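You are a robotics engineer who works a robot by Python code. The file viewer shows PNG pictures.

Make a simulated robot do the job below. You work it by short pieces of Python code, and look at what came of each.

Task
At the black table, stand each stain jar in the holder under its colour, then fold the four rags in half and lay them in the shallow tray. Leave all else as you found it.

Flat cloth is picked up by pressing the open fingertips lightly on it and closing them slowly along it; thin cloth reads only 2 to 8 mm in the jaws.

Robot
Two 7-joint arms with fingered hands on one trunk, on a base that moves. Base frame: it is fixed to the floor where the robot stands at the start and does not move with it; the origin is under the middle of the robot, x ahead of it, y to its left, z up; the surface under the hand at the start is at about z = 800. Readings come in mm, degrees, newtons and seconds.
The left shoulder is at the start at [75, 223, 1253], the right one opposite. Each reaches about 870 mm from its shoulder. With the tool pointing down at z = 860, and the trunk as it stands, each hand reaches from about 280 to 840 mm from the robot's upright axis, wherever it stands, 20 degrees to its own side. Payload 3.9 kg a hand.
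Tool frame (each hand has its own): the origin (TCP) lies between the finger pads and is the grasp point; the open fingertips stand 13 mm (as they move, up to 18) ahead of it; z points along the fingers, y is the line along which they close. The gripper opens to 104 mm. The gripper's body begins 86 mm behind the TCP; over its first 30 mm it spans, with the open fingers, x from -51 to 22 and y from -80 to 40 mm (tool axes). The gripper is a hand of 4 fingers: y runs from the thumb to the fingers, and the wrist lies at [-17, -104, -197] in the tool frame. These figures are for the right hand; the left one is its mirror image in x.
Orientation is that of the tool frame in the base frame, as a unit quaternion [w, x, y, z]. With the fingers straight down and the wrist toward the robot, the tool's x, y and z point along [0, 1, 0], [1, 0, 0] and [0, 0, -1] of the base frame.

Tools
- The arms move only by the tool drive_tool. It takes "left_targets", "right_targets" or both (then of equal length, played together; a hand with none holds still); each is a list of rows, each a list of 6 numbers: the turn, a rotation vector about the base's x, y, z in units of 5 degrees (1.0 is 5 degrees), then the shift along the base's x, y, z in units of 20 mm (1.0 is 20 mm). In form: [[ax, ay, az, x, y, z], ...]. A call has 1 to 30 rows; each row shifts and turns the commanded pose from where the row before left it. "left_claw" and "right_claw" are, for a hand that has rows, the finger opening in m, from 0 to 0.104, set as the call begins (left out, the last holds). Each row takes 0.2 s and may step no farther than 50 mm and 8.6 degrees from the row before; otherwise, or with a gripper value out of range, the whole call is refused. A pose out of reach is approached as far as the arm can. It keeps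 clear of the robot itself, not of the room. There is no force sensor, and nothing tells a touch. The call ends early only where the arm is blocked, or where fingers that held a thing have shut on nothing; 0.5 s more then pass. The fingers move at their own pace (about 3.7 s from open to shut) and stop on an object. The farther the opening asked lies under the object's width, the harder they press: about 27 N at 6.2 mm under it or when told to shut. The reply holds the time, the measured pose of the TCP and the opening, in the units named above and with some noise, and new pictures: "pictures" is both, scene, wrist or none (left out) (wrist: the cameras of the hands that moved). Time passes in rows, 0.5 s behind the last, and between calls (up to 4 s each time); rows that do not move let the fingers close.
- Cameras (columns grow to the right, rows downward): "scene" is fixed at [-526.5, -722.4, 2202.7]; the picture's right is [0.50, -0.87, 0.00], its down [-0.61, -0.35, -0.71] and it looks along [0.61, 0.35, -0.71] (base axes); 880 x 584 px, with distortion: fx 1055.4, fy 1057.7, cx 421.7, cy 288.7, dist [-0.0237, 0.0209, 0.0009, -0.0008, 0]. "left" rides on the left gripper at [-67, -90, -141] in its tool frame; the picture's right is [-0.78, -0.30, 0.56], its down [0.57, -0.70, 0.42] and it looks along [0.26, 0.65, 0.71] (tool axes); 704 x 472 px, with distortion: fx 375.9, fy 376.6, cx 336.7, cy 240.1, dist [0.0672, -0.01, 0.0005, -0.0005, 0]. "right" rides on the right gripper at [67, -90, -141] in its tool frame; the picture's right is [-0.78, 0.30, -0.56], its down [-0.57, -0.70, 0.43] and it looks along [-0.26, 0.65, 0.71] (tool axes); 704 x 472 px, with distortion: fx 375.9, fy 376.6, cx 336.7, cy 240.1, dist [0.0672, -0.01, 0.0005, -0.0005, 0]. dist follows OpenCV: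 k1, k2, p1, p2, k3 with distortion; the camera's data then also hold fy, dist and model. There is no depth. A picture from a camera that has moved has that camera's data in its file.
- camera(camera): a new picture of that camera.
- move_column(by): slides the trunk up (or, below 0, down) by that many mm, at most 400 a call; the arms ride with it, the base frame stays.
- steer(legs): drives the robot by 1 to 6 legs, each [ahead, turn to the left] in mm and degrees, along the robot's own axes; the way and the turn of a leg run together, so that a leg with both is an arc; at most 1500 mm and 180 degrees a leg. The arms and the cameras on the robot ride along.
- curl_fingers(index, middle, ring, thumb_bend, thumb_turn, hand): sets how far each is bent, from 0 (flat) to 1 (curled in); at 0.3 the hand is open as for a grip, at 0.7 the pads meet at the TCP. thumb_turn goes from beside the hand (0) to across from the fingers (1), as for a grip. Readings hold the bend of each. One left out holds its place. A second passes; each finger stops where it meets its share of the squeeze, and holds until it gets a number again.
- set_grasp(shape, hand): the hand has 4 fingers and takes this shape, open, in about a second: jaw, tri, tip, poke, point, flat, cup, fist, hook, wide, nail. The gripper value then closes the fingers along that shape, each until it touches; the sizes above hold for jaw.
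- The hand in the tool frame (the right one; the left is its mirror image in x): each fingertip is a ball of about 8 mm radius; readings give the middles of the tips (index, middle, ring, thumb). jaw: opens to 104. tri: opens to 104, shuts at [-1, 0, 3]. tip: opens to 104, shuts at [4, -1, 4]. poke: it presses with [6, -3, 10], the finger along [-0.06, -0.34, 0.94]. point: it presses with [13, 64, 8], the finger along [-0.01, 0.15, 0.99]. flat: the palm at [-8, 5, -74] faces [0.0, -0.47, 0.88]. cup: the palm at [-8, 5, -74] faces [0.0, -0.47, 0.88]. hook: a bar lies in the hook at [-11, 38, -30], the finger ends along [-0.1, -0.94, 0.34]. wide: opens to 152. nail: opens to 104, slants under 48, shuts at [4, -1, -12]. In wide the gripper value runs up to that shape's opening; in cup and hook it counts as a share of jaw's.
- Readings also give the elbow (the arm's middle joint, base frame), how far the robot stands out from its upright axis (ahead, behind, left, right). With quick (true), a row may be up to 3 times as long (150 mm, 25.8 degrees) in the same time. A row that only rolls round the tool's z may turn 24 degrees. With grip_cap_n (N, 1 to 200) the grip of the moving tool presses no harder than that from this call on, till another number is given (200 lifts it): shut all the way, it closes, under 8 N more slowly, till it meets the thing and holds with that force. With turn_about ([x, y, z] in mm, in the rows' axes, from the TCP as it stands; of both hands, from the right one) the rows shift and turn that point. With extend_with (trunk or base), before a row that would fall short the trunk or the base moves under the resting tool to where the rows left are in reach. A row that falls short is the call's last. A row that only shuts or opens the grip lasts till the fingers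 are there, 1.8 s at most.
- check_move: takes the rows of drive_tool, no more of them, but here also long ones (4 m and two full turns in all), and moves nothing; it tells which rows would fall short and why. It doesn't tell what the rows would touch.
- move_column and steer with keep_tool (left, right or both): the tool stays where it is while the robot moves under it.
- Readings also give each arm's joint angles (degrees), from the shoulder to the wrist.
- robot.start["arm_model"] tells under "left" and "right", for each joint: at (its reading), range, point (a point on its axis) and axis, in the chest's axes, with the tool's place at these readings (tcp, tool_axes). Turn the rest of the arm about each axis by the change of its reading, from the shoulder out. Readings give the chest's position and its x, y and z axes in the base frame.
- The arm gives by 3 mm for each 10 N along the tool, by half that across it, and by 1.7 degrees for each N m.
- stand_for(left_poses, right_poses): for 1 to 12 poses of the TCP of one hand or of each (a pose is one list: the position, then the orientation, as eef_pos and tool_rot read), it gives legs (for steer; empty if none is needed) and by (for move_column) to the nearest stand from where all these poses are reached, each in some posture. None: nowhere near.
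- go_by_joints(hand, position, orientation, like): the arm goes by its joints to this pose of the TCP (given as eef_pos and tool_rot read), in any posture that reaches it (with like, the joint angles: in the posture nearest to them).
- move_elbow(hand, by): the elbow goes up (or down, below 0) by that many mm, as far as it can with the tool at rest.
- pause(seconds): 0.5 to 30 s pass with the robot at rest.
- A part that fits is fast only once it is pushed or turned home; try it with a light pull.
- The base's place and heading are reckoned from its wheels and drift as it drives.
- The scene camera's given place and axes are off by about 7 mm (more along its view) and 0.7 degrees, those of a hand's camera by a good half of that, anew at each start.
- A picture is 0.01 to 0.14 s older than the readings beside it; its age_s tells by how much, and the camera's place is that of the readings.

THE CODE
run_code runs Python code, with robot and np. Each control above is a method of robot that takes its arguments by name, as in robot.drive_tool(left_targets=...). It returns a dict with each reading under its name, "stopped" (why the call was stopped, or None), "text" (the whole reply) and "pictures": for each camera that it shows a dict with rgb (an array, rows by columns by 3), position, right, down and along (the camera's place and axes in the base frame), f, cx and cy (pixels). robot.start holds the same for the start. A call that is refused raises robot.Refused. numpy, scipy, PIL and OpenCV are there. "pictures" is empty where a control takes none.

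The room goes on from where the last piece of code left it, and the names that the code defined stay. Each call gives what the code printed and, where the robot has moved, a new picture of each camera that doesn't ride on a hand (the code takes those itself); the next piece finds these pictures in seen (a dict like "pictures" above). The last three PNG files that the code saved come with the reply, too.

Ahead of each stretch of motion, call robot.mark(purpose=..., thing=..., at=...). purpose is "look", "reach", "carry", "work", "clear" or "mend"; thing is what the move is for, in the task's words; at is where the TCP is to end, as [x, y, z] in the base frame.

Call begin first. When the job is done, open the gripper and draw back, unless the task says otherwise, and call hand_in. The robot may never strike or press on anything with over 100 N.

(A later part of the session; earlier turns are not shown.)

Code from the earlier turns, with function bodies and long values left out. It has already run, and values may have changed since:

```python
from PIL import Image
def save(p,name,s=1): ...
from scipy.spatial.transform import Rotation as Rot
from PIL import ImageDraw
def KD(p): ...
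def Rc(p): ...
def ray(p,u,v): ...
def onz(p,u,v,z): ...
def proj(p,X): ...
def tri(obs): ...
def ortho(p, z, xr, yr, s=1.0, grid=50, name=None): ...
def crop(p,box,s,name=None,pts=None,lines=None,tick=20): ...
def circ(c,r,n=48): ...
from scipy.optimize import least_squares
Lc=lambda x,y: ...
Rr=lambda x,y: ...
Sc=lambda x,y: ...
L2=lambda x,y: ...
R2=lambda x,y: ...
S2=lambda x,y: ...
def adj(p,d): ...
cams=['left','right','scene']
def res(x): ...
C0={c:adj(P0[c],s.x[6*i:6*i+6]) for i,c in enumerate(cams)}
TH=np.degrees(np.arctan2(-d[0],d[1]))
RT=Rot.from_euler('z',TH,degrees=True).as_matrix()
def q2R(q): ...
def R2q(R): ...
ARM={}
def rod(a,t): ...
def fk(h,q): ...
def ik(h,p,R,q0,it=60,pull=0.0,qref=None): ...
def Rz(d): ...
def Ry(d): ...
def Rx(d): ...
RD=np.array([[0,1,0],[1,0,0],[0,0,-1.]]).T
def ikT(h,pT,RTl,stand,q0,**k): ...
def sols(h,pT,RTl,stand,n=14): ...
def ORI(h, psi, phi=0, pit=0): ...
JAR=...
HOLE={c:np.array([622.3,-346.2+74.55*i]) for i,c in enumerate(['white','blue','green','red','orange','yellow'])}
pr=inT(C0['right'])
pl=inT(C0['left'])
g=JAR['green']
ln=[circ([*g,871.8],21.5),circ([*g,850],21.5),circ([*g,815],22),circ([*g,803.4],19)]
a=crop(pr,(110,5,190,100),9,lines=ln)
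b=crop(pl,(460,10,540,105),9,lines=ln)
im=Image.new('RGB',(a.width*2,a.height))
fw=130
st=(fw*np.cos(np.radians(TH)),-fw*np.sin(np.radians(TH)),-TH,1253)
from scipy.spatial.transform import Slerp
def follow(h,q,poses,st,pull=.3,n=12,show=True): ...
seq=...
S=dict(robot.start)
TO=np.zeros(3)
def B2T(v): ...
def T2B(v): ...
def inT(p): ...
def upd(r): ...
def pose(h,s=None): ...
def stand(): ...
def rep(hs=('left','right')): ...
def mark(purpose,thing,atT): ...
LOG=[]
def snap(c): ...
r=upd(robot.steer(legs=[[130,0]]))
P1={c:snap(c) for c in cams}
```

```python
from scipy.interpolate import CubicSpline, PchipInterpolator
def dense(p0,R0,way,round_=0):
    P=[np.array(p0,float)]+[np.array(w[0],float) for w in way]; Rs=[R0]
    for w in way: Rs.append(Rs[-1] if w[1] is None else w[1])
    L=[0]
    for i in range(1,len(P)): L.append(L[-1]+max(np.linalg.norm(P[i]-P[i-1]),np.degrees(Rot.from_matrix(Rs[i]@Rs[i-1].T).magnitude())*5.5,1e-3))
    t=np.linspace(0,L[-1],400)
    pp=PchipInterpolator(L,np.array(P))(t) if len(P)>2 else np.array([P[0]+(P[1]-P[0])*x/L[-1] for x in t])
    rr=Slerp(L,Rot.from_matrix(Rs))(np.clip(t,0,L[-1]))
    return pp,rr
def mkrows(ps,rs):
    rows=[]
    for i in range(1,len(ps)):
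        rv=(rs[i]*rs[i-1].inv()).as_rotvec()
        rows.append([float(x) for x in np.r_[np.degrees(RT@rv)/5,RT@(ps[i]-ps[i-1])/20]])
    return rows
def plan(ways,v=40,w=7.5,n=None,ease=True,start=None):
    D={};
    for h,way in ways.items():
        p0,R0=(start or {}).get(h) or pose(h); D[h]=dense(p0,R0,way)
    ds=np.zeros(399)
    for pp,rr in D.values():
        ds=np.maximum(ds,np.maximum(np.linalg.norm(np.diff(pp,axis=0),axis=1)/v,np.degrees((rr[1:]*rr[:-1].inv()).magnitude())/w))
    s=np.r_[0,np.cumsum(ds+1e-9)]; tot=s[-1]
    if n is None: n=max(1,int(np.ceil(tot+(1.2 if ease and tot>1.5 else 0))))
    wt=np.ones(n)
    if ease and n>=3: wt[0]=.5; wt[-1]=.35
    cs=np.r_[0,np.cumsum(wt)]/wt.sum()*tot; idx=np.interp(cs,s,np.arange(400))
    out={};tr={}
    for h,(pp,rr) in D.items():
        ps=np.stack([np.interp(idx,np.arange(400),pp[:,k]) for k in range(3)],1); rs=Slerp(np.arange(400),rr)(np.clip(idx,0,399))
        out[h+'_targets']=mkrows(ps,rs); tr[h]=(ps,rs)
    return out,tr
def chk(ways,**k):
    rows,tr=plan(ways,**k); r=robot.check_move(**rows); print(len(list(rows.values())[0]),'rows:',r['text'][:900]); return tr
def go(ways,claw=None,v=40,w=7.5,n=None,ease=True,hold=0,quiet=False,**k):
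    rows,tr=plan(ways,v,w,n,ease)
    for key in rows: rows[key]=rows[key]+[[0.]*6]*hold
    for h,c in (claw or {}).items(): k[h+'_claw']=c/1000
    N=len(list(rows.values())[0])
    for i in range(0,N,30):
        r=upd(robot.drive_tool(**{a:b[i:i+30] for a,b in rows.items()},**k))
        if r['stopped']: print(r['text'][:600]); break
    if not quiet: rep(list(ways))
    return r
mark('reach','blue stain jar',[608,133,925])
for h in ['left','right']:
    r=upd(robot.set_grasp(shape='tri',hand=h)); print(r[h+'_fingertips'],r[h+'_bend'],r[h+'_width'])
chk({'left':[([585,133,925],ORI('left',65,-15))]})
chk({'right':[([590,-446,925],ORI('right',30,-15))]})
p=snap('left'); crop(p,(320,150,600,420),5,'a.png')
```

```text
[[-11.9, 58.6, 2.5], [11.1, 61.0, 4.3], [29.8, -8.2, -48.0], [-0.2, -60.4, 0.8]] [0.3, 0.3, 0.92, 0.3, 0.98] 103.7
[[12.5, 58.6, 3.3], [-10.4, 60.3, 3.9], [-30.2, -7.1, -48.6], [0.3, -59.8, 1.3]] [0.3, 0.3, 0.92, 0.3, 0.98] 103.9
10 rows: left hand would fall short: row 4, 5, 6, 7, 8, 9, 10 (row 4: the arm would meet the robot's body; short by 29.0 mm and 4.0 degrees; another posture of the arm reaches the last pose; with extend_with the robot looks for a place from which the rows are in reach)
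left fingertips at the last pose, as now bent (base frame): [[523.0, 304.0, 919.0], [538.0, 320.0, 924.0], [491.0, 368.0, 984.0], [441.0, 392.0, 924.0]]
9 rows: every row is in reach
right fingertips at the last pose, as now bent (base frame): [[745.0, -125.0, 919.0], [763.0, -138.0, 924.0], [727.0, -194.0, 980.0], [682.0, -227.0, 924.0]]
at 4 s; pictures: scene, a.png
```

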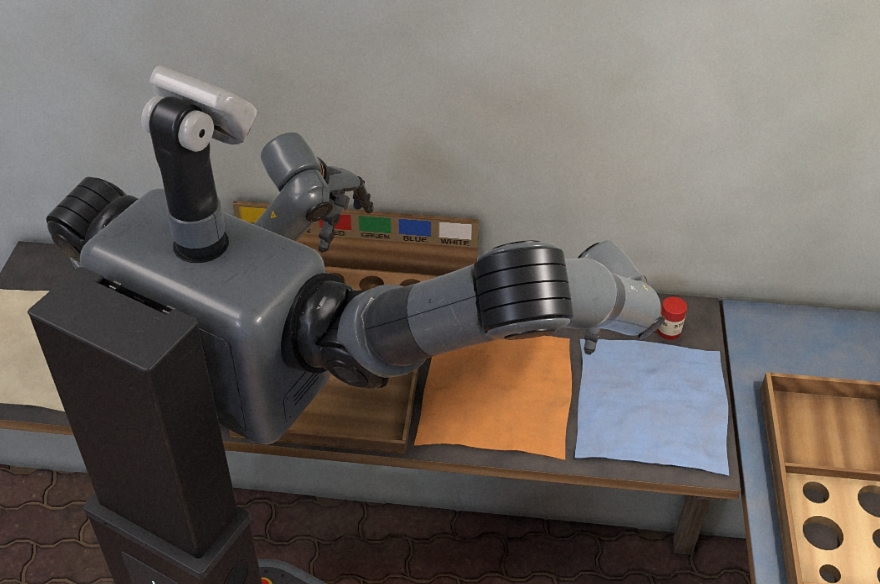

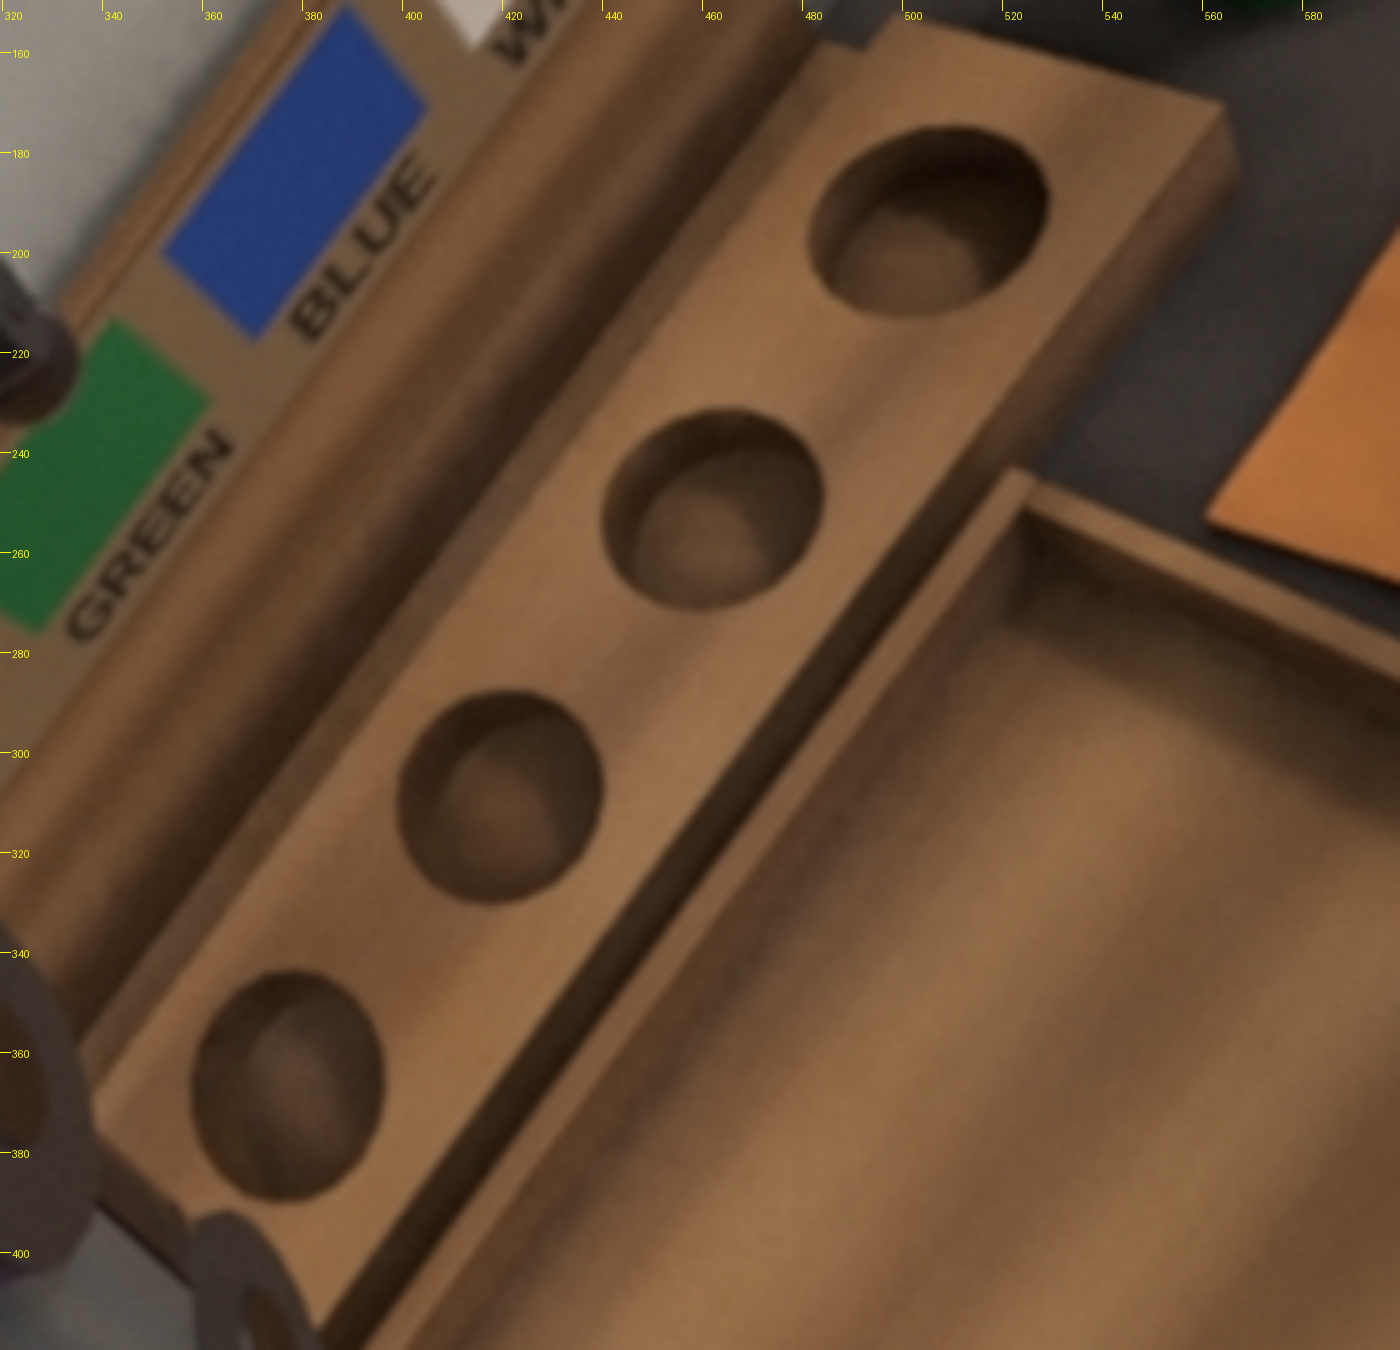

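```python
tgt=([590,133,925],ORI('left',65,-15))
for way in [[([560,-80,985],ORI('left',50,-10)),([575,60,960],ORI('left',65,-15)),tgt],
            [([580,-60,1000],ORI('left',20,-5,10)),([585,80,975],ORI('left',40,-15,5)),tgt],
            [([520,-100,960],ORI('left',40,-10)),([540,50,935],ORI('left',65,-15)),tgt],
            [([545,-120,1020],ORI('left',65,-15)),([575,60,980],ORI('left',65,-15)),tgt]]:
    chk({'left':way})
def jpath(h,q0,q1,n=8):
    a,b,hd,zc=stand()
    for t in np.linspace(0,1,n+1):
        x,R,P,_=fk(h,np.array(q0)*(1-t)+np.array(q1)*t); print('  ',Rz(hd)@x+[a,b,zc],'wrist',Rz(hd)@P[5]+[a,b,zc],'el',Rz(hd)@P[3]+[a,b,zc])
q1,e,P=ikT('left',*tgt,stand(),[-10,35,0,125,63,-88,-62]); print(q1,e); jpath('left',S['left_joint angles'],q1)
chk({'right':[([590,-446,925],ORI('right',30,-15)),([610,-446,862],None),([610,-446,920],None),([622,-197,900],ORI('right',85,-15))]})
chk({'right':[([580,-747,925],ORI('right',-15,-15)),([592,-747,862],None),([592,-747,920],None),([622,27,900],ORI('right',85,-15))]},v=49,w=8.5)
```

```text
11 rows: left hand would fall short: row 6, 7, 8, 9, 10, 11 (row 6: the arm would meet the robot's body; short by 32.0 mm and 4.0 degrees; another posture of the arm reaches the last pose; with extend_with the robot looks for a place from which the rows are in reach)
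left fingertips at the last pose, as now bent (base frame): [[527.0, 307.0, 919.0], [543.0, 323.0, 924.0], [495.0, 370.0, 984.0], [446.0, 394.0, 924.0]]
12 rows: left hand would fall short: row 5, 6, 7, 8, 9, 10, 11, 12 (row 5: the arm would meet the robot's body; short by 19.0 mm and 3.0 degrees; another posture of the arm reaches the last pose; with extend_with the robot looks for a place from which the rows are in reach)
left fingertips at the last pose, as now bent (base frame): [[527.0, 307.0, 919.0], [543.0, 323.0, 924.0], [495.0, 370.0, 984.0], [446.0, 394.0, 924.0]]
11 rows: left hand would fall short: row 5, 6, 7, 8, 9, 10, 11 (row 5: the arm would meet the robot's body; short by 31.0 mm and 5.0 degrees; another posture of the arm reaches the last pose; with extend_with the robot looks for a place from which the rows are in reach)
left fingertips at the last pose, as now bent (base frame): [[527.0, 307.0, 919.0], [543.0, 323.0, 924.0], [495.0, 370.0, 984.0], [446.0, 394.0, 924.0]]
15 rows: left hand would fall short: row 8, 9, 10, 11, 12, 13, 14, 15 (row 8: the arm would meet the robot's body; short by 23.0 mm and 0.0 degrees; another posture of the arm reaches the last pose; with extend_with the robot looks for a place from which the rows are in reach)
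left fingertips at the last pose, as now bent (base frame): [[527.0, 307.0, 919.0], [543.0, 323.0, 924.0], [495.0, 370.0, 984.0], [446.0, 395.0, 924.0]]
[  -7.2  -17.7   30.5  142.    22.9 -104.5  -74.1] 0.08168959119445435
   [ 535.2 -171.1 1049.9] wrist [ 446.5 -114.4 1246.8] el [348.2  77.8 976.2]
   [ 555.8 -144.6 1043.5] wrist [ 481.3  -83.8 1244.9] el [335.4  75.1 973.7]
   [ 574.2 -113.9 1033.4] wrist [ 510.7  -47.8 1236.9] el [322.4  72.9 971.7]
   [ 589.5  -79.4 1019.9] wrist [ 533.3   -7.4 1223.6] el [309.   71.1 970.1]
   [ 600.8  -41.6 1003.4] wrist [ 547.8   35.9 1205.9] el [295.2  69.6 969. ]
   [607.2  -0.9 984.6] wrist [ 553.5   81.1 1185.1] el [280.8  68.1 968.6]
   [608.   42.1 964.5] wrist [ 549.8  126.5 1162.7] el [266.   66.7 968.9]
   [602.4  87.  944.2] wrist [ 536.7  171.  1140.2] el [250.7  65.1 969.9]
   [590. 133. 925.] wrist [ 514.5  213.1 1119.2] el [234.9  63.2 971.9]
21 rows: every row is in reach
right fingertips at the last pose, as now bent (base frame): [[621.0, 116.0, 894.0], [642.0, 124.0, 899.0], [667.0, 62.0, 955.0], [668.0, 6.0, 899.0]]
28 rows: right hand would fall short: row 24, 25, 26, 27, 28 (row 24: the arm would meet the other arm; short by 36.0 mm and 3.0 degrees; the last pose is in reach with the trunk moved by -100.0 mm; with extend_with the robot looks for a place from which the rows are in reach)
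right fingertips at the last pose, as now bent (base frame): [[533.0, 322.0, 894.0], [554.0, 330.0, 899.0], [579.0, 268.0, 955.0], [581.0, 212.0, 899.0]]
at 4 s; pictures: scene
```

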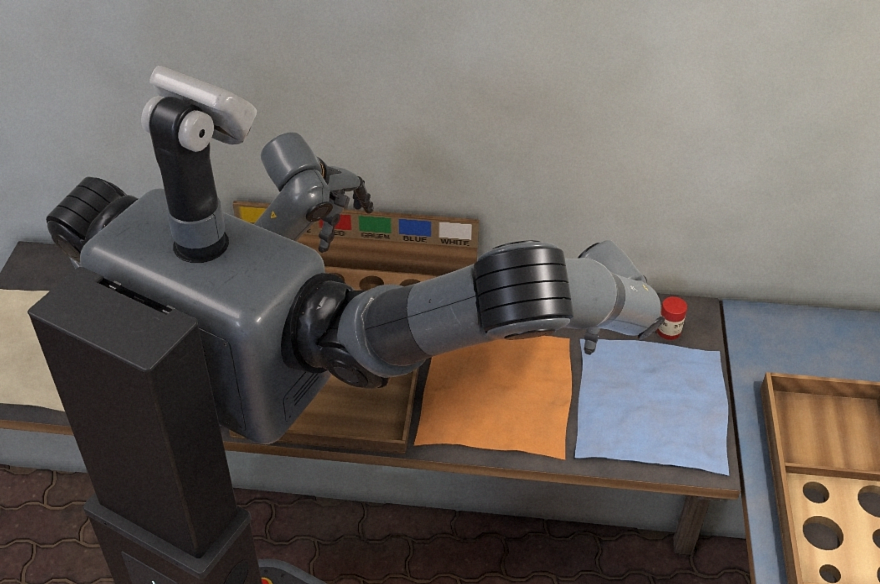

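```python
def ikel(h,p,R,qref,st=None):
    q=np.array(qref,float)
    for i in range(3): q,e,P=ikT(h,p,R,st or stand(),q,pull=1,qref=np.array(qref,float))
    return q,e,P
for ref in [[-21,40,0,125,70,-80,-50],[-10,50,-15,125,70,-70,-40]]:
    q1,e,P=ikel('left',*tgt,ref); print(q1,e); jpath('left',S['left_joint angles'],q1)
tgr=([575,-446,925],ORI('right',30,-15))
for ref in [[30,50,-45,100,40,-50,0],[40,65,-64,105,0,-30,60]]:
    q2,e,P=ikel('right',*tgr,ref); print(q2,e); jpath('right',S['right_joint angles'],q2)
```

```text
[  -7.2  -17.7   30.5  142.    23.  -104.5  -74. ] 0.10837066711854085
   [ 535.2 -171.1 1049.9] wrist [ 446.5 -114.4 1246.8] el [348.2  77.8 976.2]
   [ 555.7 -144.6 1043.4] wrist [ 481.3  -83.8 1244.9] el [335.4  75.2 973.7]
   [ 574.1 -113.9 1033.3] wrist [ 510.7  -47.8 1236.9] el [322.4  73.  971.6]
   [ 589.4  -79.4 1019.8] wrist [ 533.3   -7.5 1223.5] el [308.9  71.2 970.1]
   [ 600.8  -41.6 1003.3] wrist [ 547.8   35.9 1205.8] el [295.1  69.7 969. ]
   [607.2  -0.9 984.5] wrist [ 553.5   81.  1185. ] el [280.8  68.3 968.6]
   [608.   42.1 964.4] wrist [ 549.8  126.5 1162.6] el [265.9  66.9 968.8]
   [602.4  86.9 944.1] wrist [ 536.7  170.9 1140.2] el [250.6  65.4 969.9]
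   [590.1 133.  925. ] wrist [ 514.6  213.1 1119.1] el [234.8  63.5 971.8]
[-60.9  78.   19.8 142.   47.8 -28.3  -5.5] 0.05015265087564833
   [ 535.2 -171.1 1049.9] wrist [ 446.5 -114.4 1246.8] el [348.2  77.8 976.2]
   [ 571.4 -118.2  990.6] wrist [ 488.4  -68.2 1191.7] el [329.8 144.9 968.6]
   [593.4 -55.5 942.7] wrist [ 512.9  -10.8 1146.1] el [305.7 211.1 976.8]
   [604.2   9.4 910.5] wrist [ 523.2   50.2 1114.5] el [ 280.3  272.5 1000.9]
   [607.5  68.5 895. ] wrist [ 524.2  107.7 1098.3] el [ 258.   325.7 1039.4]
   [606.8 114.5 893.8] wrist [ 520.8  155.7 1095.6] el [ 243.1  368.4 1088.9]
   [604.  142.  902.1] wrist [ 517.   190.3 1101.9] el [ 238.6  398.8 1145. ]
   [599.1 148.1 914.2] wrist [ 514.9  209.3 1111.7] el [ 246.3  416.5 1202. ]
   [590. 133. 925.] wrist [ 514.5  213.1 1119.2] el [ 266.3  422.1 1254.3]
[ 25.9  59.6 -41.4 115.4  48.4 -51.8  -4. ] 0.00037092805083066224
   [ 365.5 -605.1 1055.8] wrist [ 261.3 -579.3 1251.5] el [   4.7 -471.  1454.9]
   [ 420.1 -601.4 1057.5] wrist [ 284.8 -579.6 1233.8] el [   2.5 -503.2 1418.1]
   [ 464.6 -602.6 1058.2] wrist [ 308.9 -577.5 1216.2] el [   5.7 -530.  1377.2]
   [ 499.  -604.8 1051.9] wrist [ 333.7 -572.3 1198.4] el [  14.4 -550.4 1333.7]
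   [ 524.7 -602.1 1035.6] wrist [ 359.3 -563.  1180.4] el [  28.2 -564.  1288.8]
   [ 543.9 -588.3 1009.9] wrist [ 385.8 -548.8 1162.5] el [  46.9 -570.3 1244. ]
   [ 558.1 -558.5  978.6] wrist [ 413.  -528.7 1145.6] el [  69.6 -569.  1200.5]
   [ 568.5 -510.7  948.1] wrist [ 440.4 -501.9 1130.7] el [  95.6 -560.1 1159.8]
   [ 575. -446.  925.] wrist [ 467.2 -468.1 1119.2] el [ 123.9 -543.8 1122.9]
[ 56.6  75.3 -81.1 116.6  47.5 -31.4  17.5] 0.011006881580576949
   [ 365.5 -605.1 1055.8] wrist [ 261.3 -579.3 1251.5] el [   4.7 -471.  1454.9]
   [ 402.9 -608.1 1058.2] wrist [ 272.8 -587.2 1238.4] el [  -4.2 -495.7 1423.8]
   [ 436.6 -610.7 1055.4] wrist [ 289.4 -591.4 1222.1] el [  -4.3 -518.5 1390.9]
   [ 467.6 -609.1 1045.2] wrist [ 311.3 -590.3 1203.4] el [   4.4 -538.6 1357.9]
   [ 496.6 -599.3 1027.3] wrist [ 338.3 -582.4 1183.8] el [  21.6 -555.2 1326.4]
   [ 523.5 -578.4 1003.6] wrist [ 369.3 -566.7 1164.6] el [  46.5 -567.7 1297.8]
   [ 547.  -545.   976.6] wrist [ 402.7 -542.4 1146.9] el [  78.  -575.3 1273.3]
   [ 565.  -500.   949.6] wrist [ 436.1 -509.3 1131.6] el [ 114.5 -577.5 1253.9]
   [ 575. -446.  925.] wrist [ 467.1 -468.1 1119.2] el [ 154.5 -573.7 1240.1]
at 4 s; pictures: none, as the robot has not moved
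```

```python
def hull(h,wd=104):
    t=wd/2+8; k=42+33*wd/104
    H=[[12,t+8,3],[-11,t+8,4],[0,-t-8,1],[12,t,12],[-11,t,12],[0,-t,10],[24,k,-45],[-22,k,-45],[-22,t+12,-15],[22,t+12,-15],[-51,42,-60],[-51,42,-110],[24,42,-110],[-51,-80,-115],[22,-80,-115],[-12,-t-12,-40],[14,-t-12,-40],[-40,10,-38],[-67,-104,-197],[33,-104,-197]]
    H=np.array(H,float)
    if h=='left': H[:,0]*=-1
    return H
def jpath(h,q0,q1,n=10,wd=104):
    a,b,hd,zc=stand()
    for t in np.linspace(0,1,n+1):
        x,R,P,_=fk(h,np.array(q0)*(1-t)+np.array(q1)*t); p=Rz(hd)@x+[a,b,zc]; H=hull(h,wd)@(Rz(hd)@R).T+p
        print('  ',p,'amax',H[:,0].max().round(),'zmin',H[:,2].min().round(),'el',(Rz(hd)@P[3]+[a,b,zc]).round())
tgt=([590,133,905],ORI('left',75,-15))
for ref in [[-25,25,18,135,60,-85,-68],[-30,38,18,135,70,-75,-55]]:
    q1,e,P=ikT('left',*tgt,stand(),ref); print(q1,e); jpath('left',S['left_joint angles'],q1)
```

```text
[-29.3  19.3  18.4 139.3  52.7 -81.  -57.8] 0.04001208848523117
   [ 535.2 -171.1 1049.9] amax 613.0 zmin 1038.0 el [348.  78. 976.]
   [ 548.8 -148.1 1022. ] amax 627.0 zmin 1006.0 el [336.  97. 971.]
   [ 559.9 -122.4  995.8] amax 636.0 zmin 977.0 el [323. 117. 967.]
   [568.6 -94.4 971.7] amax 644.0 zmin 951.0 el [308. 137. 965.]
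   [575.2 -64.5 950.4] amax 651.0 zmin 930.0 el [293. 157. 965.]
   [580.1 -33.1 932.3] amax 654.0 zmin 913.0 el [277. 176. 967.]
   [583.6  -0.6 917.9] amax 653.0 zmin 899.0 el [260. 195. 970.]
   [586.   32.7 907.7] amax 649.0 zmin 891.0 el [243. 214. 977.]
   [587.7  66.4 901.9] amax 646.0 zmin 886.0 el [226. 233. 985.]
   [589.  100.  900.9] amax 640.0 zmin 886.0 el [209. 250. 995.]
   [590. 133. 905.] amax 633.0 zmin 890.0 el [ 192.  267. 1008.]
[-35.4  33.9  16.1 139.5  58.5 -68.6 -50.7] 0.10126472396319283
   [ 535.2 -171.1 1049.9] amax 613.0 zmin 1038.0 el [348.  78. 976.]
   [ 550.7 -146.4 1016.3] amax 629.0 zmin 1000.0 el [336. 105. 970.]
   [ 562.5 -118.3  985.2] amax 639.0 zmin 966.0 el [323. 133. 967.]
   [571.  -87.7 957.7] amax 645.0 zmin 937.0 el [308. 161. 967.]
   [576.9 -55.3 934.4] amax 651.0 zmin 914.0 el [292. 188. 970.]
   [580.7 -21.8 915.9] amax 653.0 zmin 896.0 el [275. 215. 976.]
   [583.1  11.8 902.7] amax 651.0 zmin 884.0 el [258. 241. 985.]
   [584.7  44.9 895. ] amax 647.0 zmin 877.0 el [241. 266. 998.]
   [586.1  76.6 892.9] amax 644.0 zmin 877.0 el [ 225.  289. 1014.]
   [587.7 106.3 896.3] amax 639.0 zmin 881.0 el [ 210.  310. 1033.]
   [590. 133. 905.] amax 633.0 zmin 890.0 el [ 196.  330. 1054.]
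at 4 s; pictures: none, as the robot has not moved
```

```python
def goj(h,p,R,like):
    r=upd(robot.go_by_joints(hand=h,position=[float(x) for x in T2B(p)],orientation=R2q(RT@R),like=[float(x) for x in like])); rep([h]); return r
tgt=([599,133,916],ORI('left',78,-15))
q1,e,P=ikT('left',*tgt,stand(),[-25,25,18,135,60,-85,-68]); print(q1,e)
mark('reach','blue stain jar',tgt[0])
r=goj('left',*tgt,q1)
p=snap('left'); pT=inT(p)
ln=[circ([*JAR[c],z],21.7) for c in ['blue','white'] for z in [871.8,803.4]]
crop(pT,(0,0,704,472),2,'a.png',lines=ln,tick=50)
```

```text
[-26.6  21.6  20.2 138.3  56.3 -83.6 -58.7] 0.017062982728150065
left [599.3 133.3 916. ] y [0.21, -0.98, 0.0] z [0.25, 0.05, -0.97] w 103.7 q [-27.0, 23.0, 20.0, 138.0, 57.0, -82.0, -58.0] el [ 209.  281. 1012.]
t 5.8 stand [ 119.3  -50.2  -23.1 1253. ]
at 6 s; pictures: scene, a.png
```

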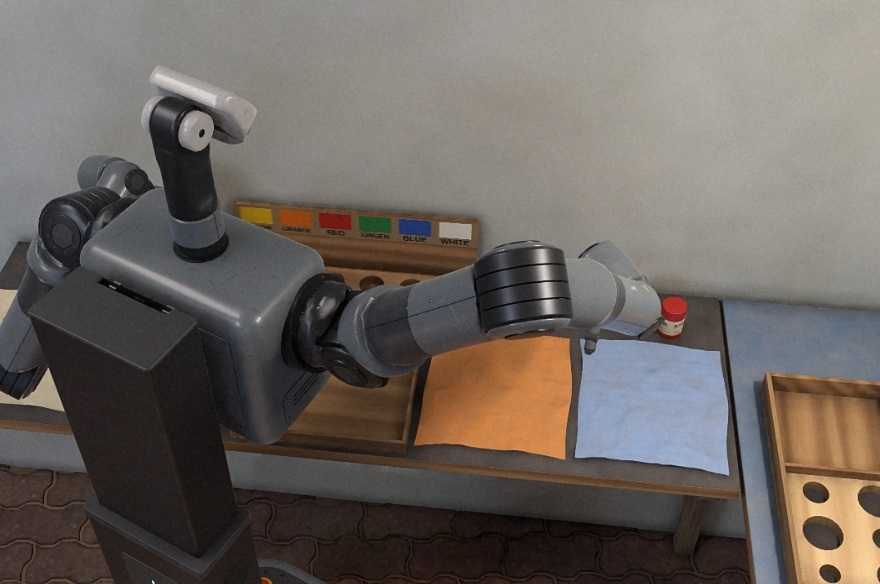

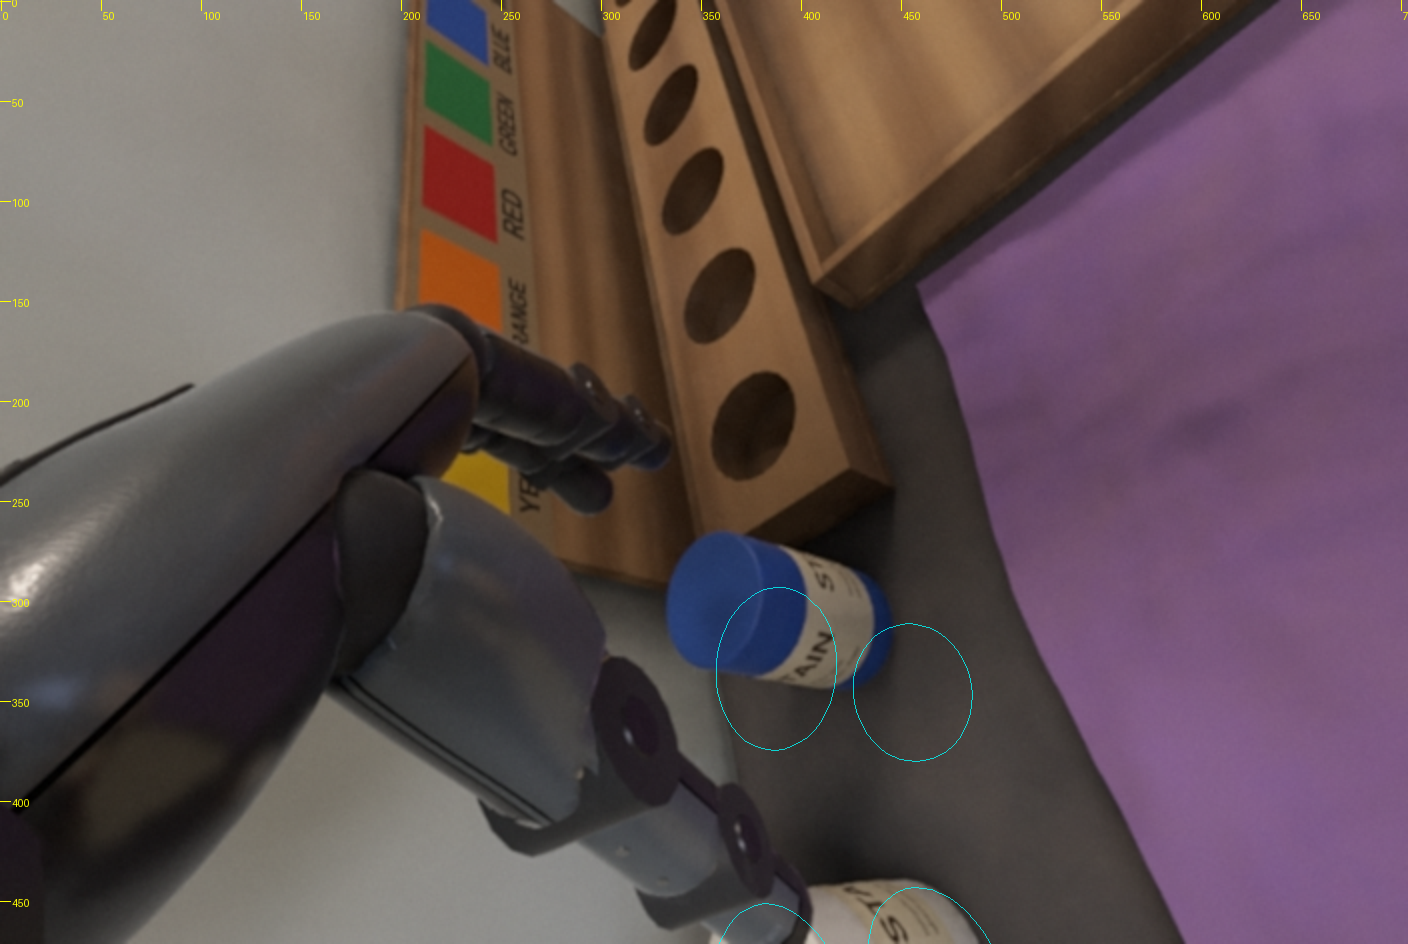

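```python
def tips(h,s=None):
    s=s or S; p,R=pose(h,s); return np.array(s[h+'_fingertips'])@R.T+p
ln=[circ([*HOLE[c],831.2],23) for c in HOLE]+[circ([*JAR[c],z],21.7) for c in ['blue','white'] for z in [871.8,803.4]]
crop(pT,(0,0,704,472),2,'a.png',lines=ln,tick=50,pts=list(tips('left'))+[[576,-14,830]])
crop(inT(P1['left']),(0,0,704,472),2,'b.png',lines=ln,tick=50,pts=list(tips('left',P1['left']['S']))+[[576,-14,830]])
print({k:v for k,v in p.items() if k not in('rgb','S')}); print(S['text'])
```

```text
{'position': array([ 364.6,  373.2, 1034.9]), 'right': array([-0.7, -0.1, -0.7]), 'down': array([ 0.1,  1. , -0.3]), 'along': array([ 0.7, -0.3, -0.6]), 'f': 375.9, 'cx': 336.7, 'cy': 240.1, 'fy': 376.6, 'dist': array([ 0.1, -0. ,  0. , -0. ,  0. ]), 'model': 'radial', 'age_s': 0.019, 'cam': 'left', 'id': 4}
taken
at 6 s; pictures: a.png, b.png
```

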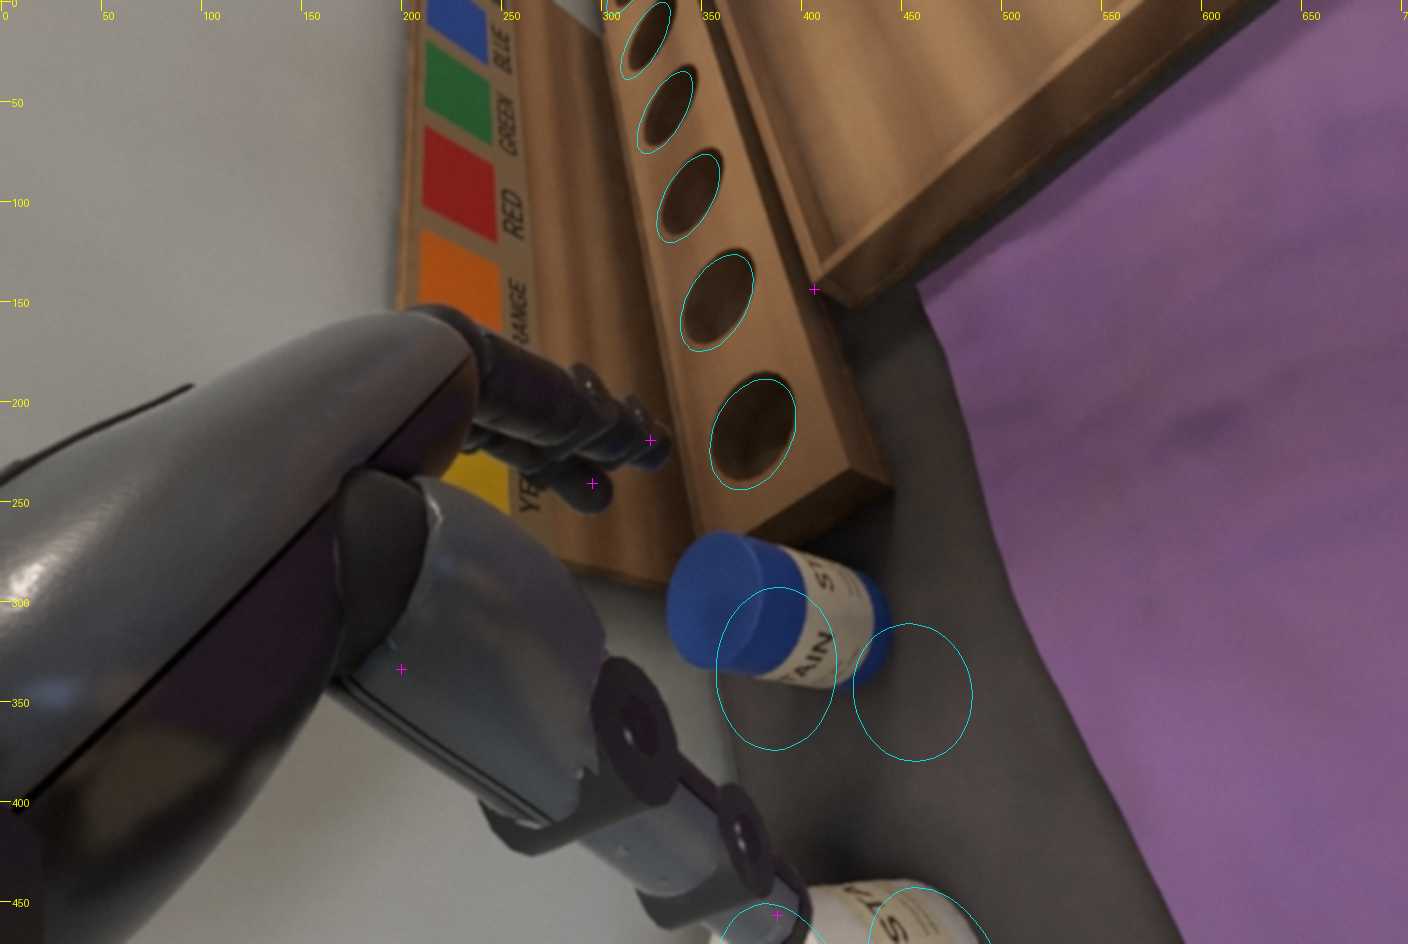

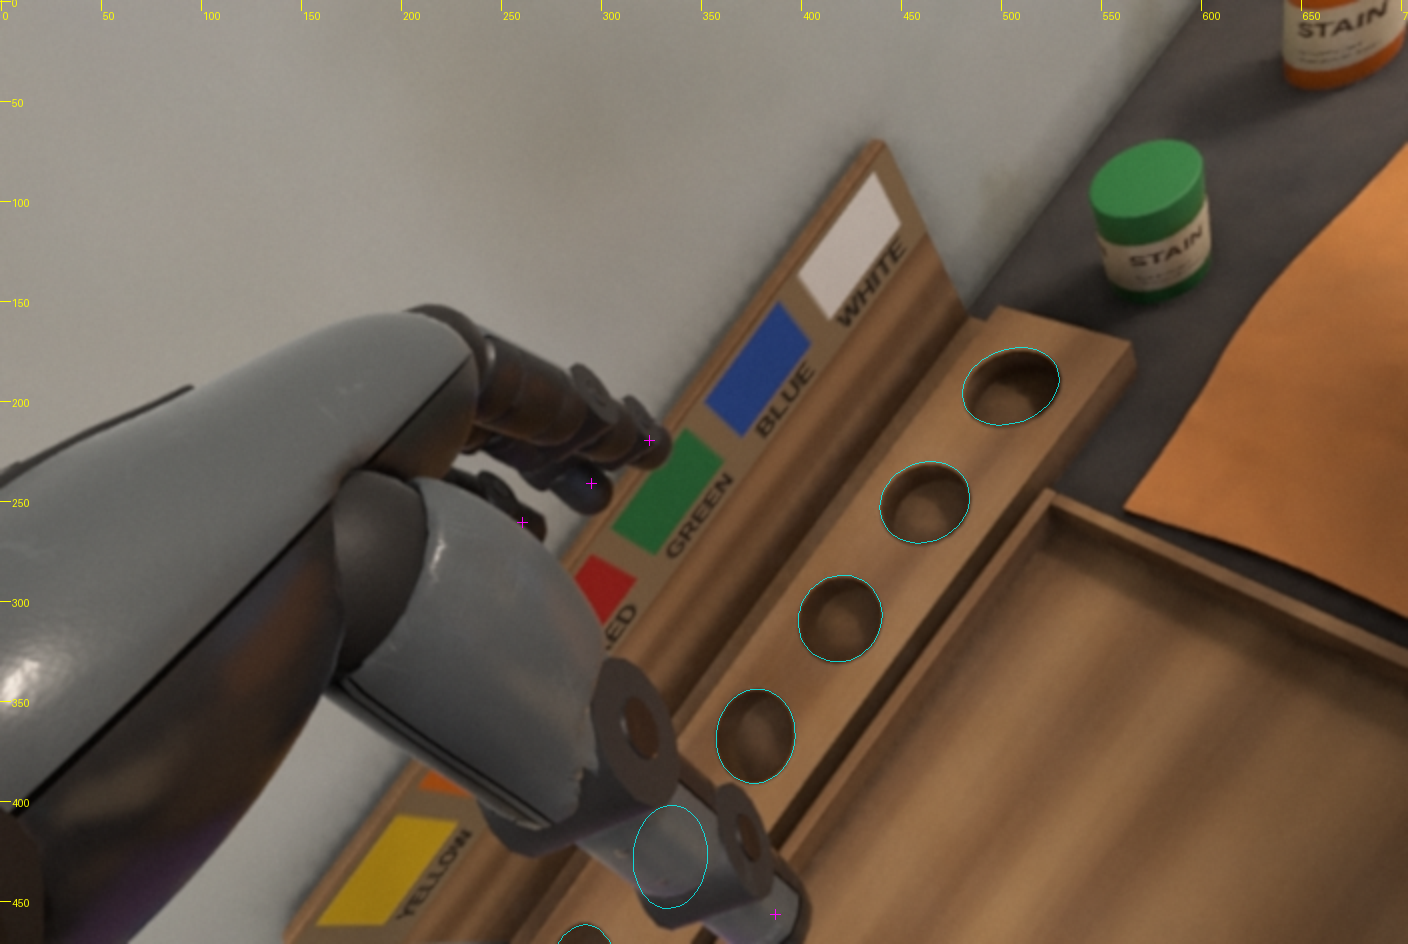

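```python
p2=snap('left'); pT2=inT(p2)
a=ortho(pT2,871.8,(540,720),(20,260),3,10); b=ortho(pT2,803.4,(540,720),(20,260),3,10)
c=ortho(inT(C0['left']),871.8,(540,720),(20,260),3,10); d=ortho(inT(C0['scene']),871.8,(540,720),(20,260),3,10)
def tile(ims,nc,name):
    w=max(i.width for i in ims);h=max(i.height for i in ims); nr=(len(ims)+nc-1)//nc
    im=Image.new('RGB',(w*nc,h*nr))
    for k,i in enumerate(ims): im.paste(i,(w*(k%nc),h*(k//nc)))
    im.save(name)
tile([a,b,c,d],2,'a.png'); save(p2,'b.png',2)
```

```text
at 6 s; pictures: a.png, b.png
```

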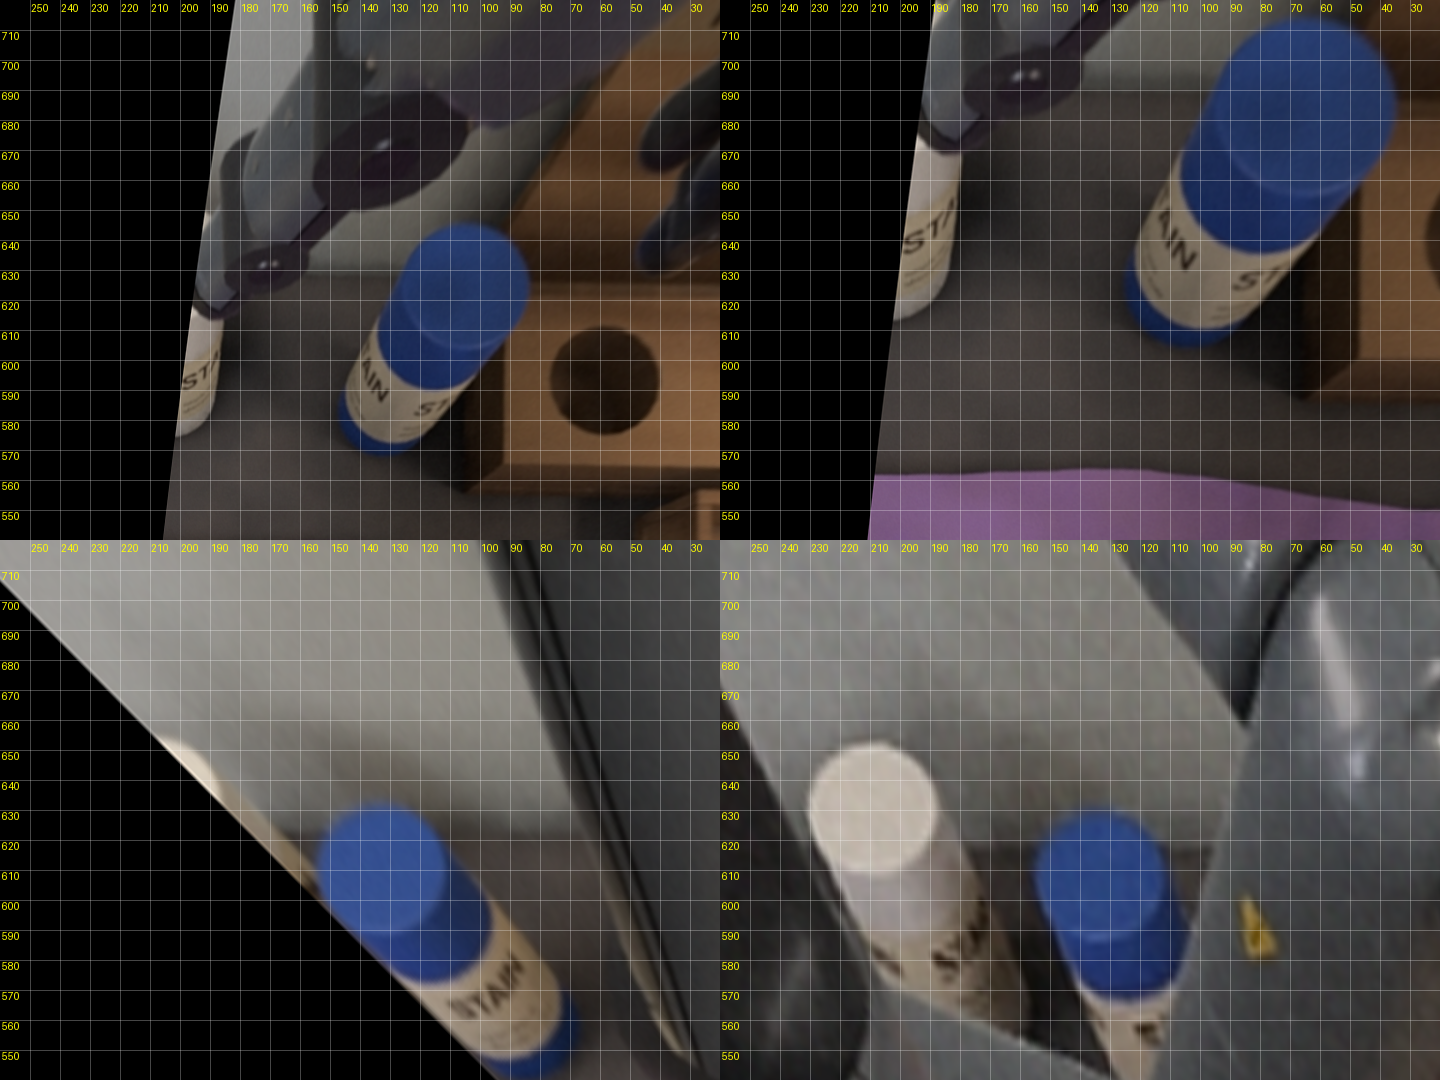

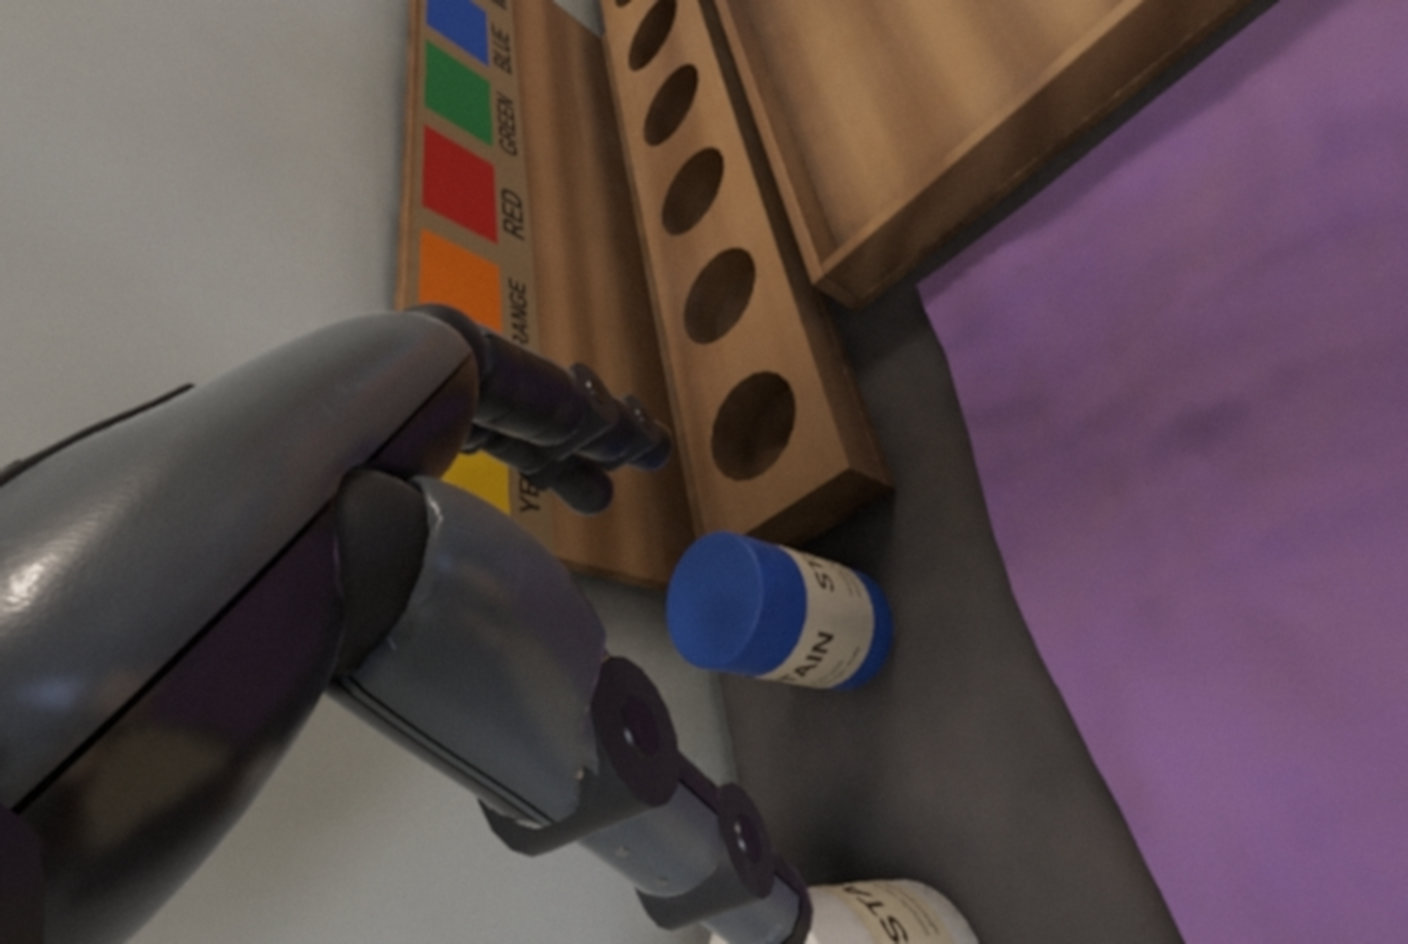

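```python
from scipy.ndimage import map_coordinates, gaussian_filter
def edges(p,X,Tn,rng=4,thr=3.0):
    # X: 3D points, Tn: 3D tangents -> measured edge pixels, normals, strength
    if 'fl' not in p: p['fl']=np.stack([gaussian_filter(p['rgb'][...,k].astype(float),0.7) for k in range(3)],-1)
    uv=proj(p,X); t=proj(p,X+Tn*0.2)-uv; t/=np.linalg.norm(t,axis=1)[:,None]+1e-12; n=np.stack([-t[:,1],t[:,0]],1)
    s=np.arange(-rng-1,rng+1.01,.25); H,W=p['fl'].shape[:2]
    prof=0
    for o in [-1,0,1]:
        Q=uv[:,None,:]+s[None,:,None]*n[:,None,:]+o*t[:,None,:]
        prof=prof+np.stack([map_coordinates(p['fl'][...,k],[Q[...,1],Q[...,0]],order=1,mode='nearest') for k in range(3)],-1)/3
    g=np.linalg.norm(prof[:,4:]-prof[:,:-4],axis=2); sg=s[2:-2]; g=gaussian_filter(g,(0,1.5))
    i=np.argmax(g*(1-.3*(sg/(rng+1))**2),1); ar=np.arange(len(i))
    for _ in range(3):
        j=np.clip(i,1,len(sg)-2); i=j+(g[ar,j+1]>g[ar,j])*1-(g[ar,j-1]>g[ar,j])*1
    ok=(i>0)&(i<len(sg)-1); i=np.clip(i,1,len(sg)-2)
    a,b,c=g[ar,i-1],g[ar,i],g[ar,i+1]; off=sg[i]+.25*np.clip(.5*(a-c)/(a-2*b+c-1e-9),-1,1)
    ok&=(b>thr)&(uv[:,0]>3)&(uv[:,0]<W-4)&(uv[:,1]>3)&(uv[:,1]<H-4)
    return uv+off[:,None]*n,n,ok
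def ringpts(c,r,ax=(0,0,1),n=40,cam=None,part='all'):
    ax=np.array(ax,float); ax/=np.linalg.norm(ax); c=np.array(c,float)
    v=(np.array(cam)-c) if cam is not None else np.array([1.,0,0]); e1=v-ax*(v@ax); e1/=np.linalg.norm(e1); e2=np.cross(ax,e1)
    t=np.linspace(0,2*np.pi,n,endpoint=False) if part=='all' else np.radians(np.linspace(-68,68,n))
    return c+r*(np.outer(np.cos(t),e1)+np.outer(np.sin(t),e2)),np.outer(-np.sin(t),e1)+np.outer(np.cos(t),e2)
def segpts(a,b,n):
    a,b=np.array(a,float),np.array(b,float); t=np.linspace(.04,.96,n); return a+np.outer(t,b-a),np.tile((b-a)/np.linalg.norm(b-a),(n,1))
def cat(L): return np.vstack([l[0] for l in L]),np.vstack([l[1] for l in L])
JD=dict(H=68.4,rt=21.5,r=21.8,l1=48.,l0=12.5)
def jarmodel(p,c,ax=(0,0,1),J=None,bottom=False):
    # c: centre of the jar's foot
    J=J or JD; ax=np.array(ax,float); ax/=np.linalg.norm(ax); c=np.array(c,float); cam=p['position']
    L=[ringpts(c+ax*J['H'],J['rt'],ax,48,cam),ringpts(c+ax*J['l1'],J['r'],ax,24,cam,'near'),ringpts(c+ax*J['l0'],J['r'],ax,24,cam,'near')]
    v=cam-c; e1=v-ax*(v@ax); d=np.linalg.norm(e1); e1/=d; e2=np.cross(ax,e1); al=np.arccos(J['r']/d)
    for sgn in [1,-1]:
        o=c+J['r']*(np.cos(al)*e1+sgn*np.sin(al)*e2); L.append(segpts(o+ax*(J['l0']+2),o+ax*(J['l1']-2),14))
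    return cat(L)
def fit(fn,x0,sig=None,rngs=(6,3,2,2),mask=None,xp=None):
    # fn(x)-> list of (picture, X, Tn)
    x=np.array(x0,float); xp=np.array(x0 if xp is None else xp,float)
    for rg_ in rngs:
        E=[edges(p,X,Tn,rg_) for p,X,Tn in fn(x)]
        if mask: E=[(m,n,ok&mask(p,m)) for (m,n,ok),(p,_,_) in zip(E,fn(x))]
        def rs(y):
            r=[((proj(p,X)-m)*n).sum(1)[ok]/.5 for (p,X,Tn),(m,n,ok) in zip(fn(y),E)]
            r=np.concatenate(r); c=max(1,rg_/2); r=np.sign(r)*c*np.sqrt(np.log1p((r/c)**2))
            return np.r_[r,(y-xp)/sig] if sig is not None else r
        s=least_squares(rs,x,diff_step=None,x_scale=1.0); x=s.x
    r=np.concatenate([((proj(p,X)-m)*n).sum(1)[ok] for (p,X,Tn),(m,n,ok) in zip(fn(x),E)])
    return x,(len(r),round(float(np.median(np.abs(r))),2)),E
def showfit(p,X,E=None,s=6,pad=15):
    uv=proj(p,X); H,W=p['rgb'].shape[:2]; k=(uv[:,0]>0)&(uv[:,0]<W)&(uv[:,1]>0)&(uv[:,1]<H); uv=uv[k]
    box=(int(max(0,uv[:,0].min()-pad)),int(max(0,uv[:,1].min()-pad)),int(min(W,uv[:,0].max()+pad)),int(min(H,uv[:,1].max()+pad)))
    im=crop(p,box,s); d=ImageDraw.Draw(im)
    for q in uv:
        x,y=(q[0]-box[0]+.5)*s,(q[1]-box[1]+.5)*s; d.ellipse([x-1.3,y-1.3,x+1.3,y+1.3],fill=(0,255,255))
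    return im
ZT=803.4
# jar dimensions from the near picture
def fn(x):
    J=dict(H=68.4,rt=x[2],r=x[3],l1=x[4],l0=x[5]); return [(pT2,*jarmodel(pT2,[x[0],x[1],ZT],J=J))]
x,info,E=fit(fn,[625,105,21.3,21.8,48,12.5]); print(np.round(x,2).tolist(),info)
a=showfit(pT2,fn(x)[0][1],s=7)
fp=crop(pT2,(260,180,350,270),8,pts=tips('left')); th=crop(pT2,(330,400,420,472),8,pts=tips('left'))
tile([a,fp,th],2,'a.png')
```

```text
[624.38, 104.84, 21.21, 21.88, 49.5, 14.35] (120, 0.13)
at 6 s; pictures: a.png
```

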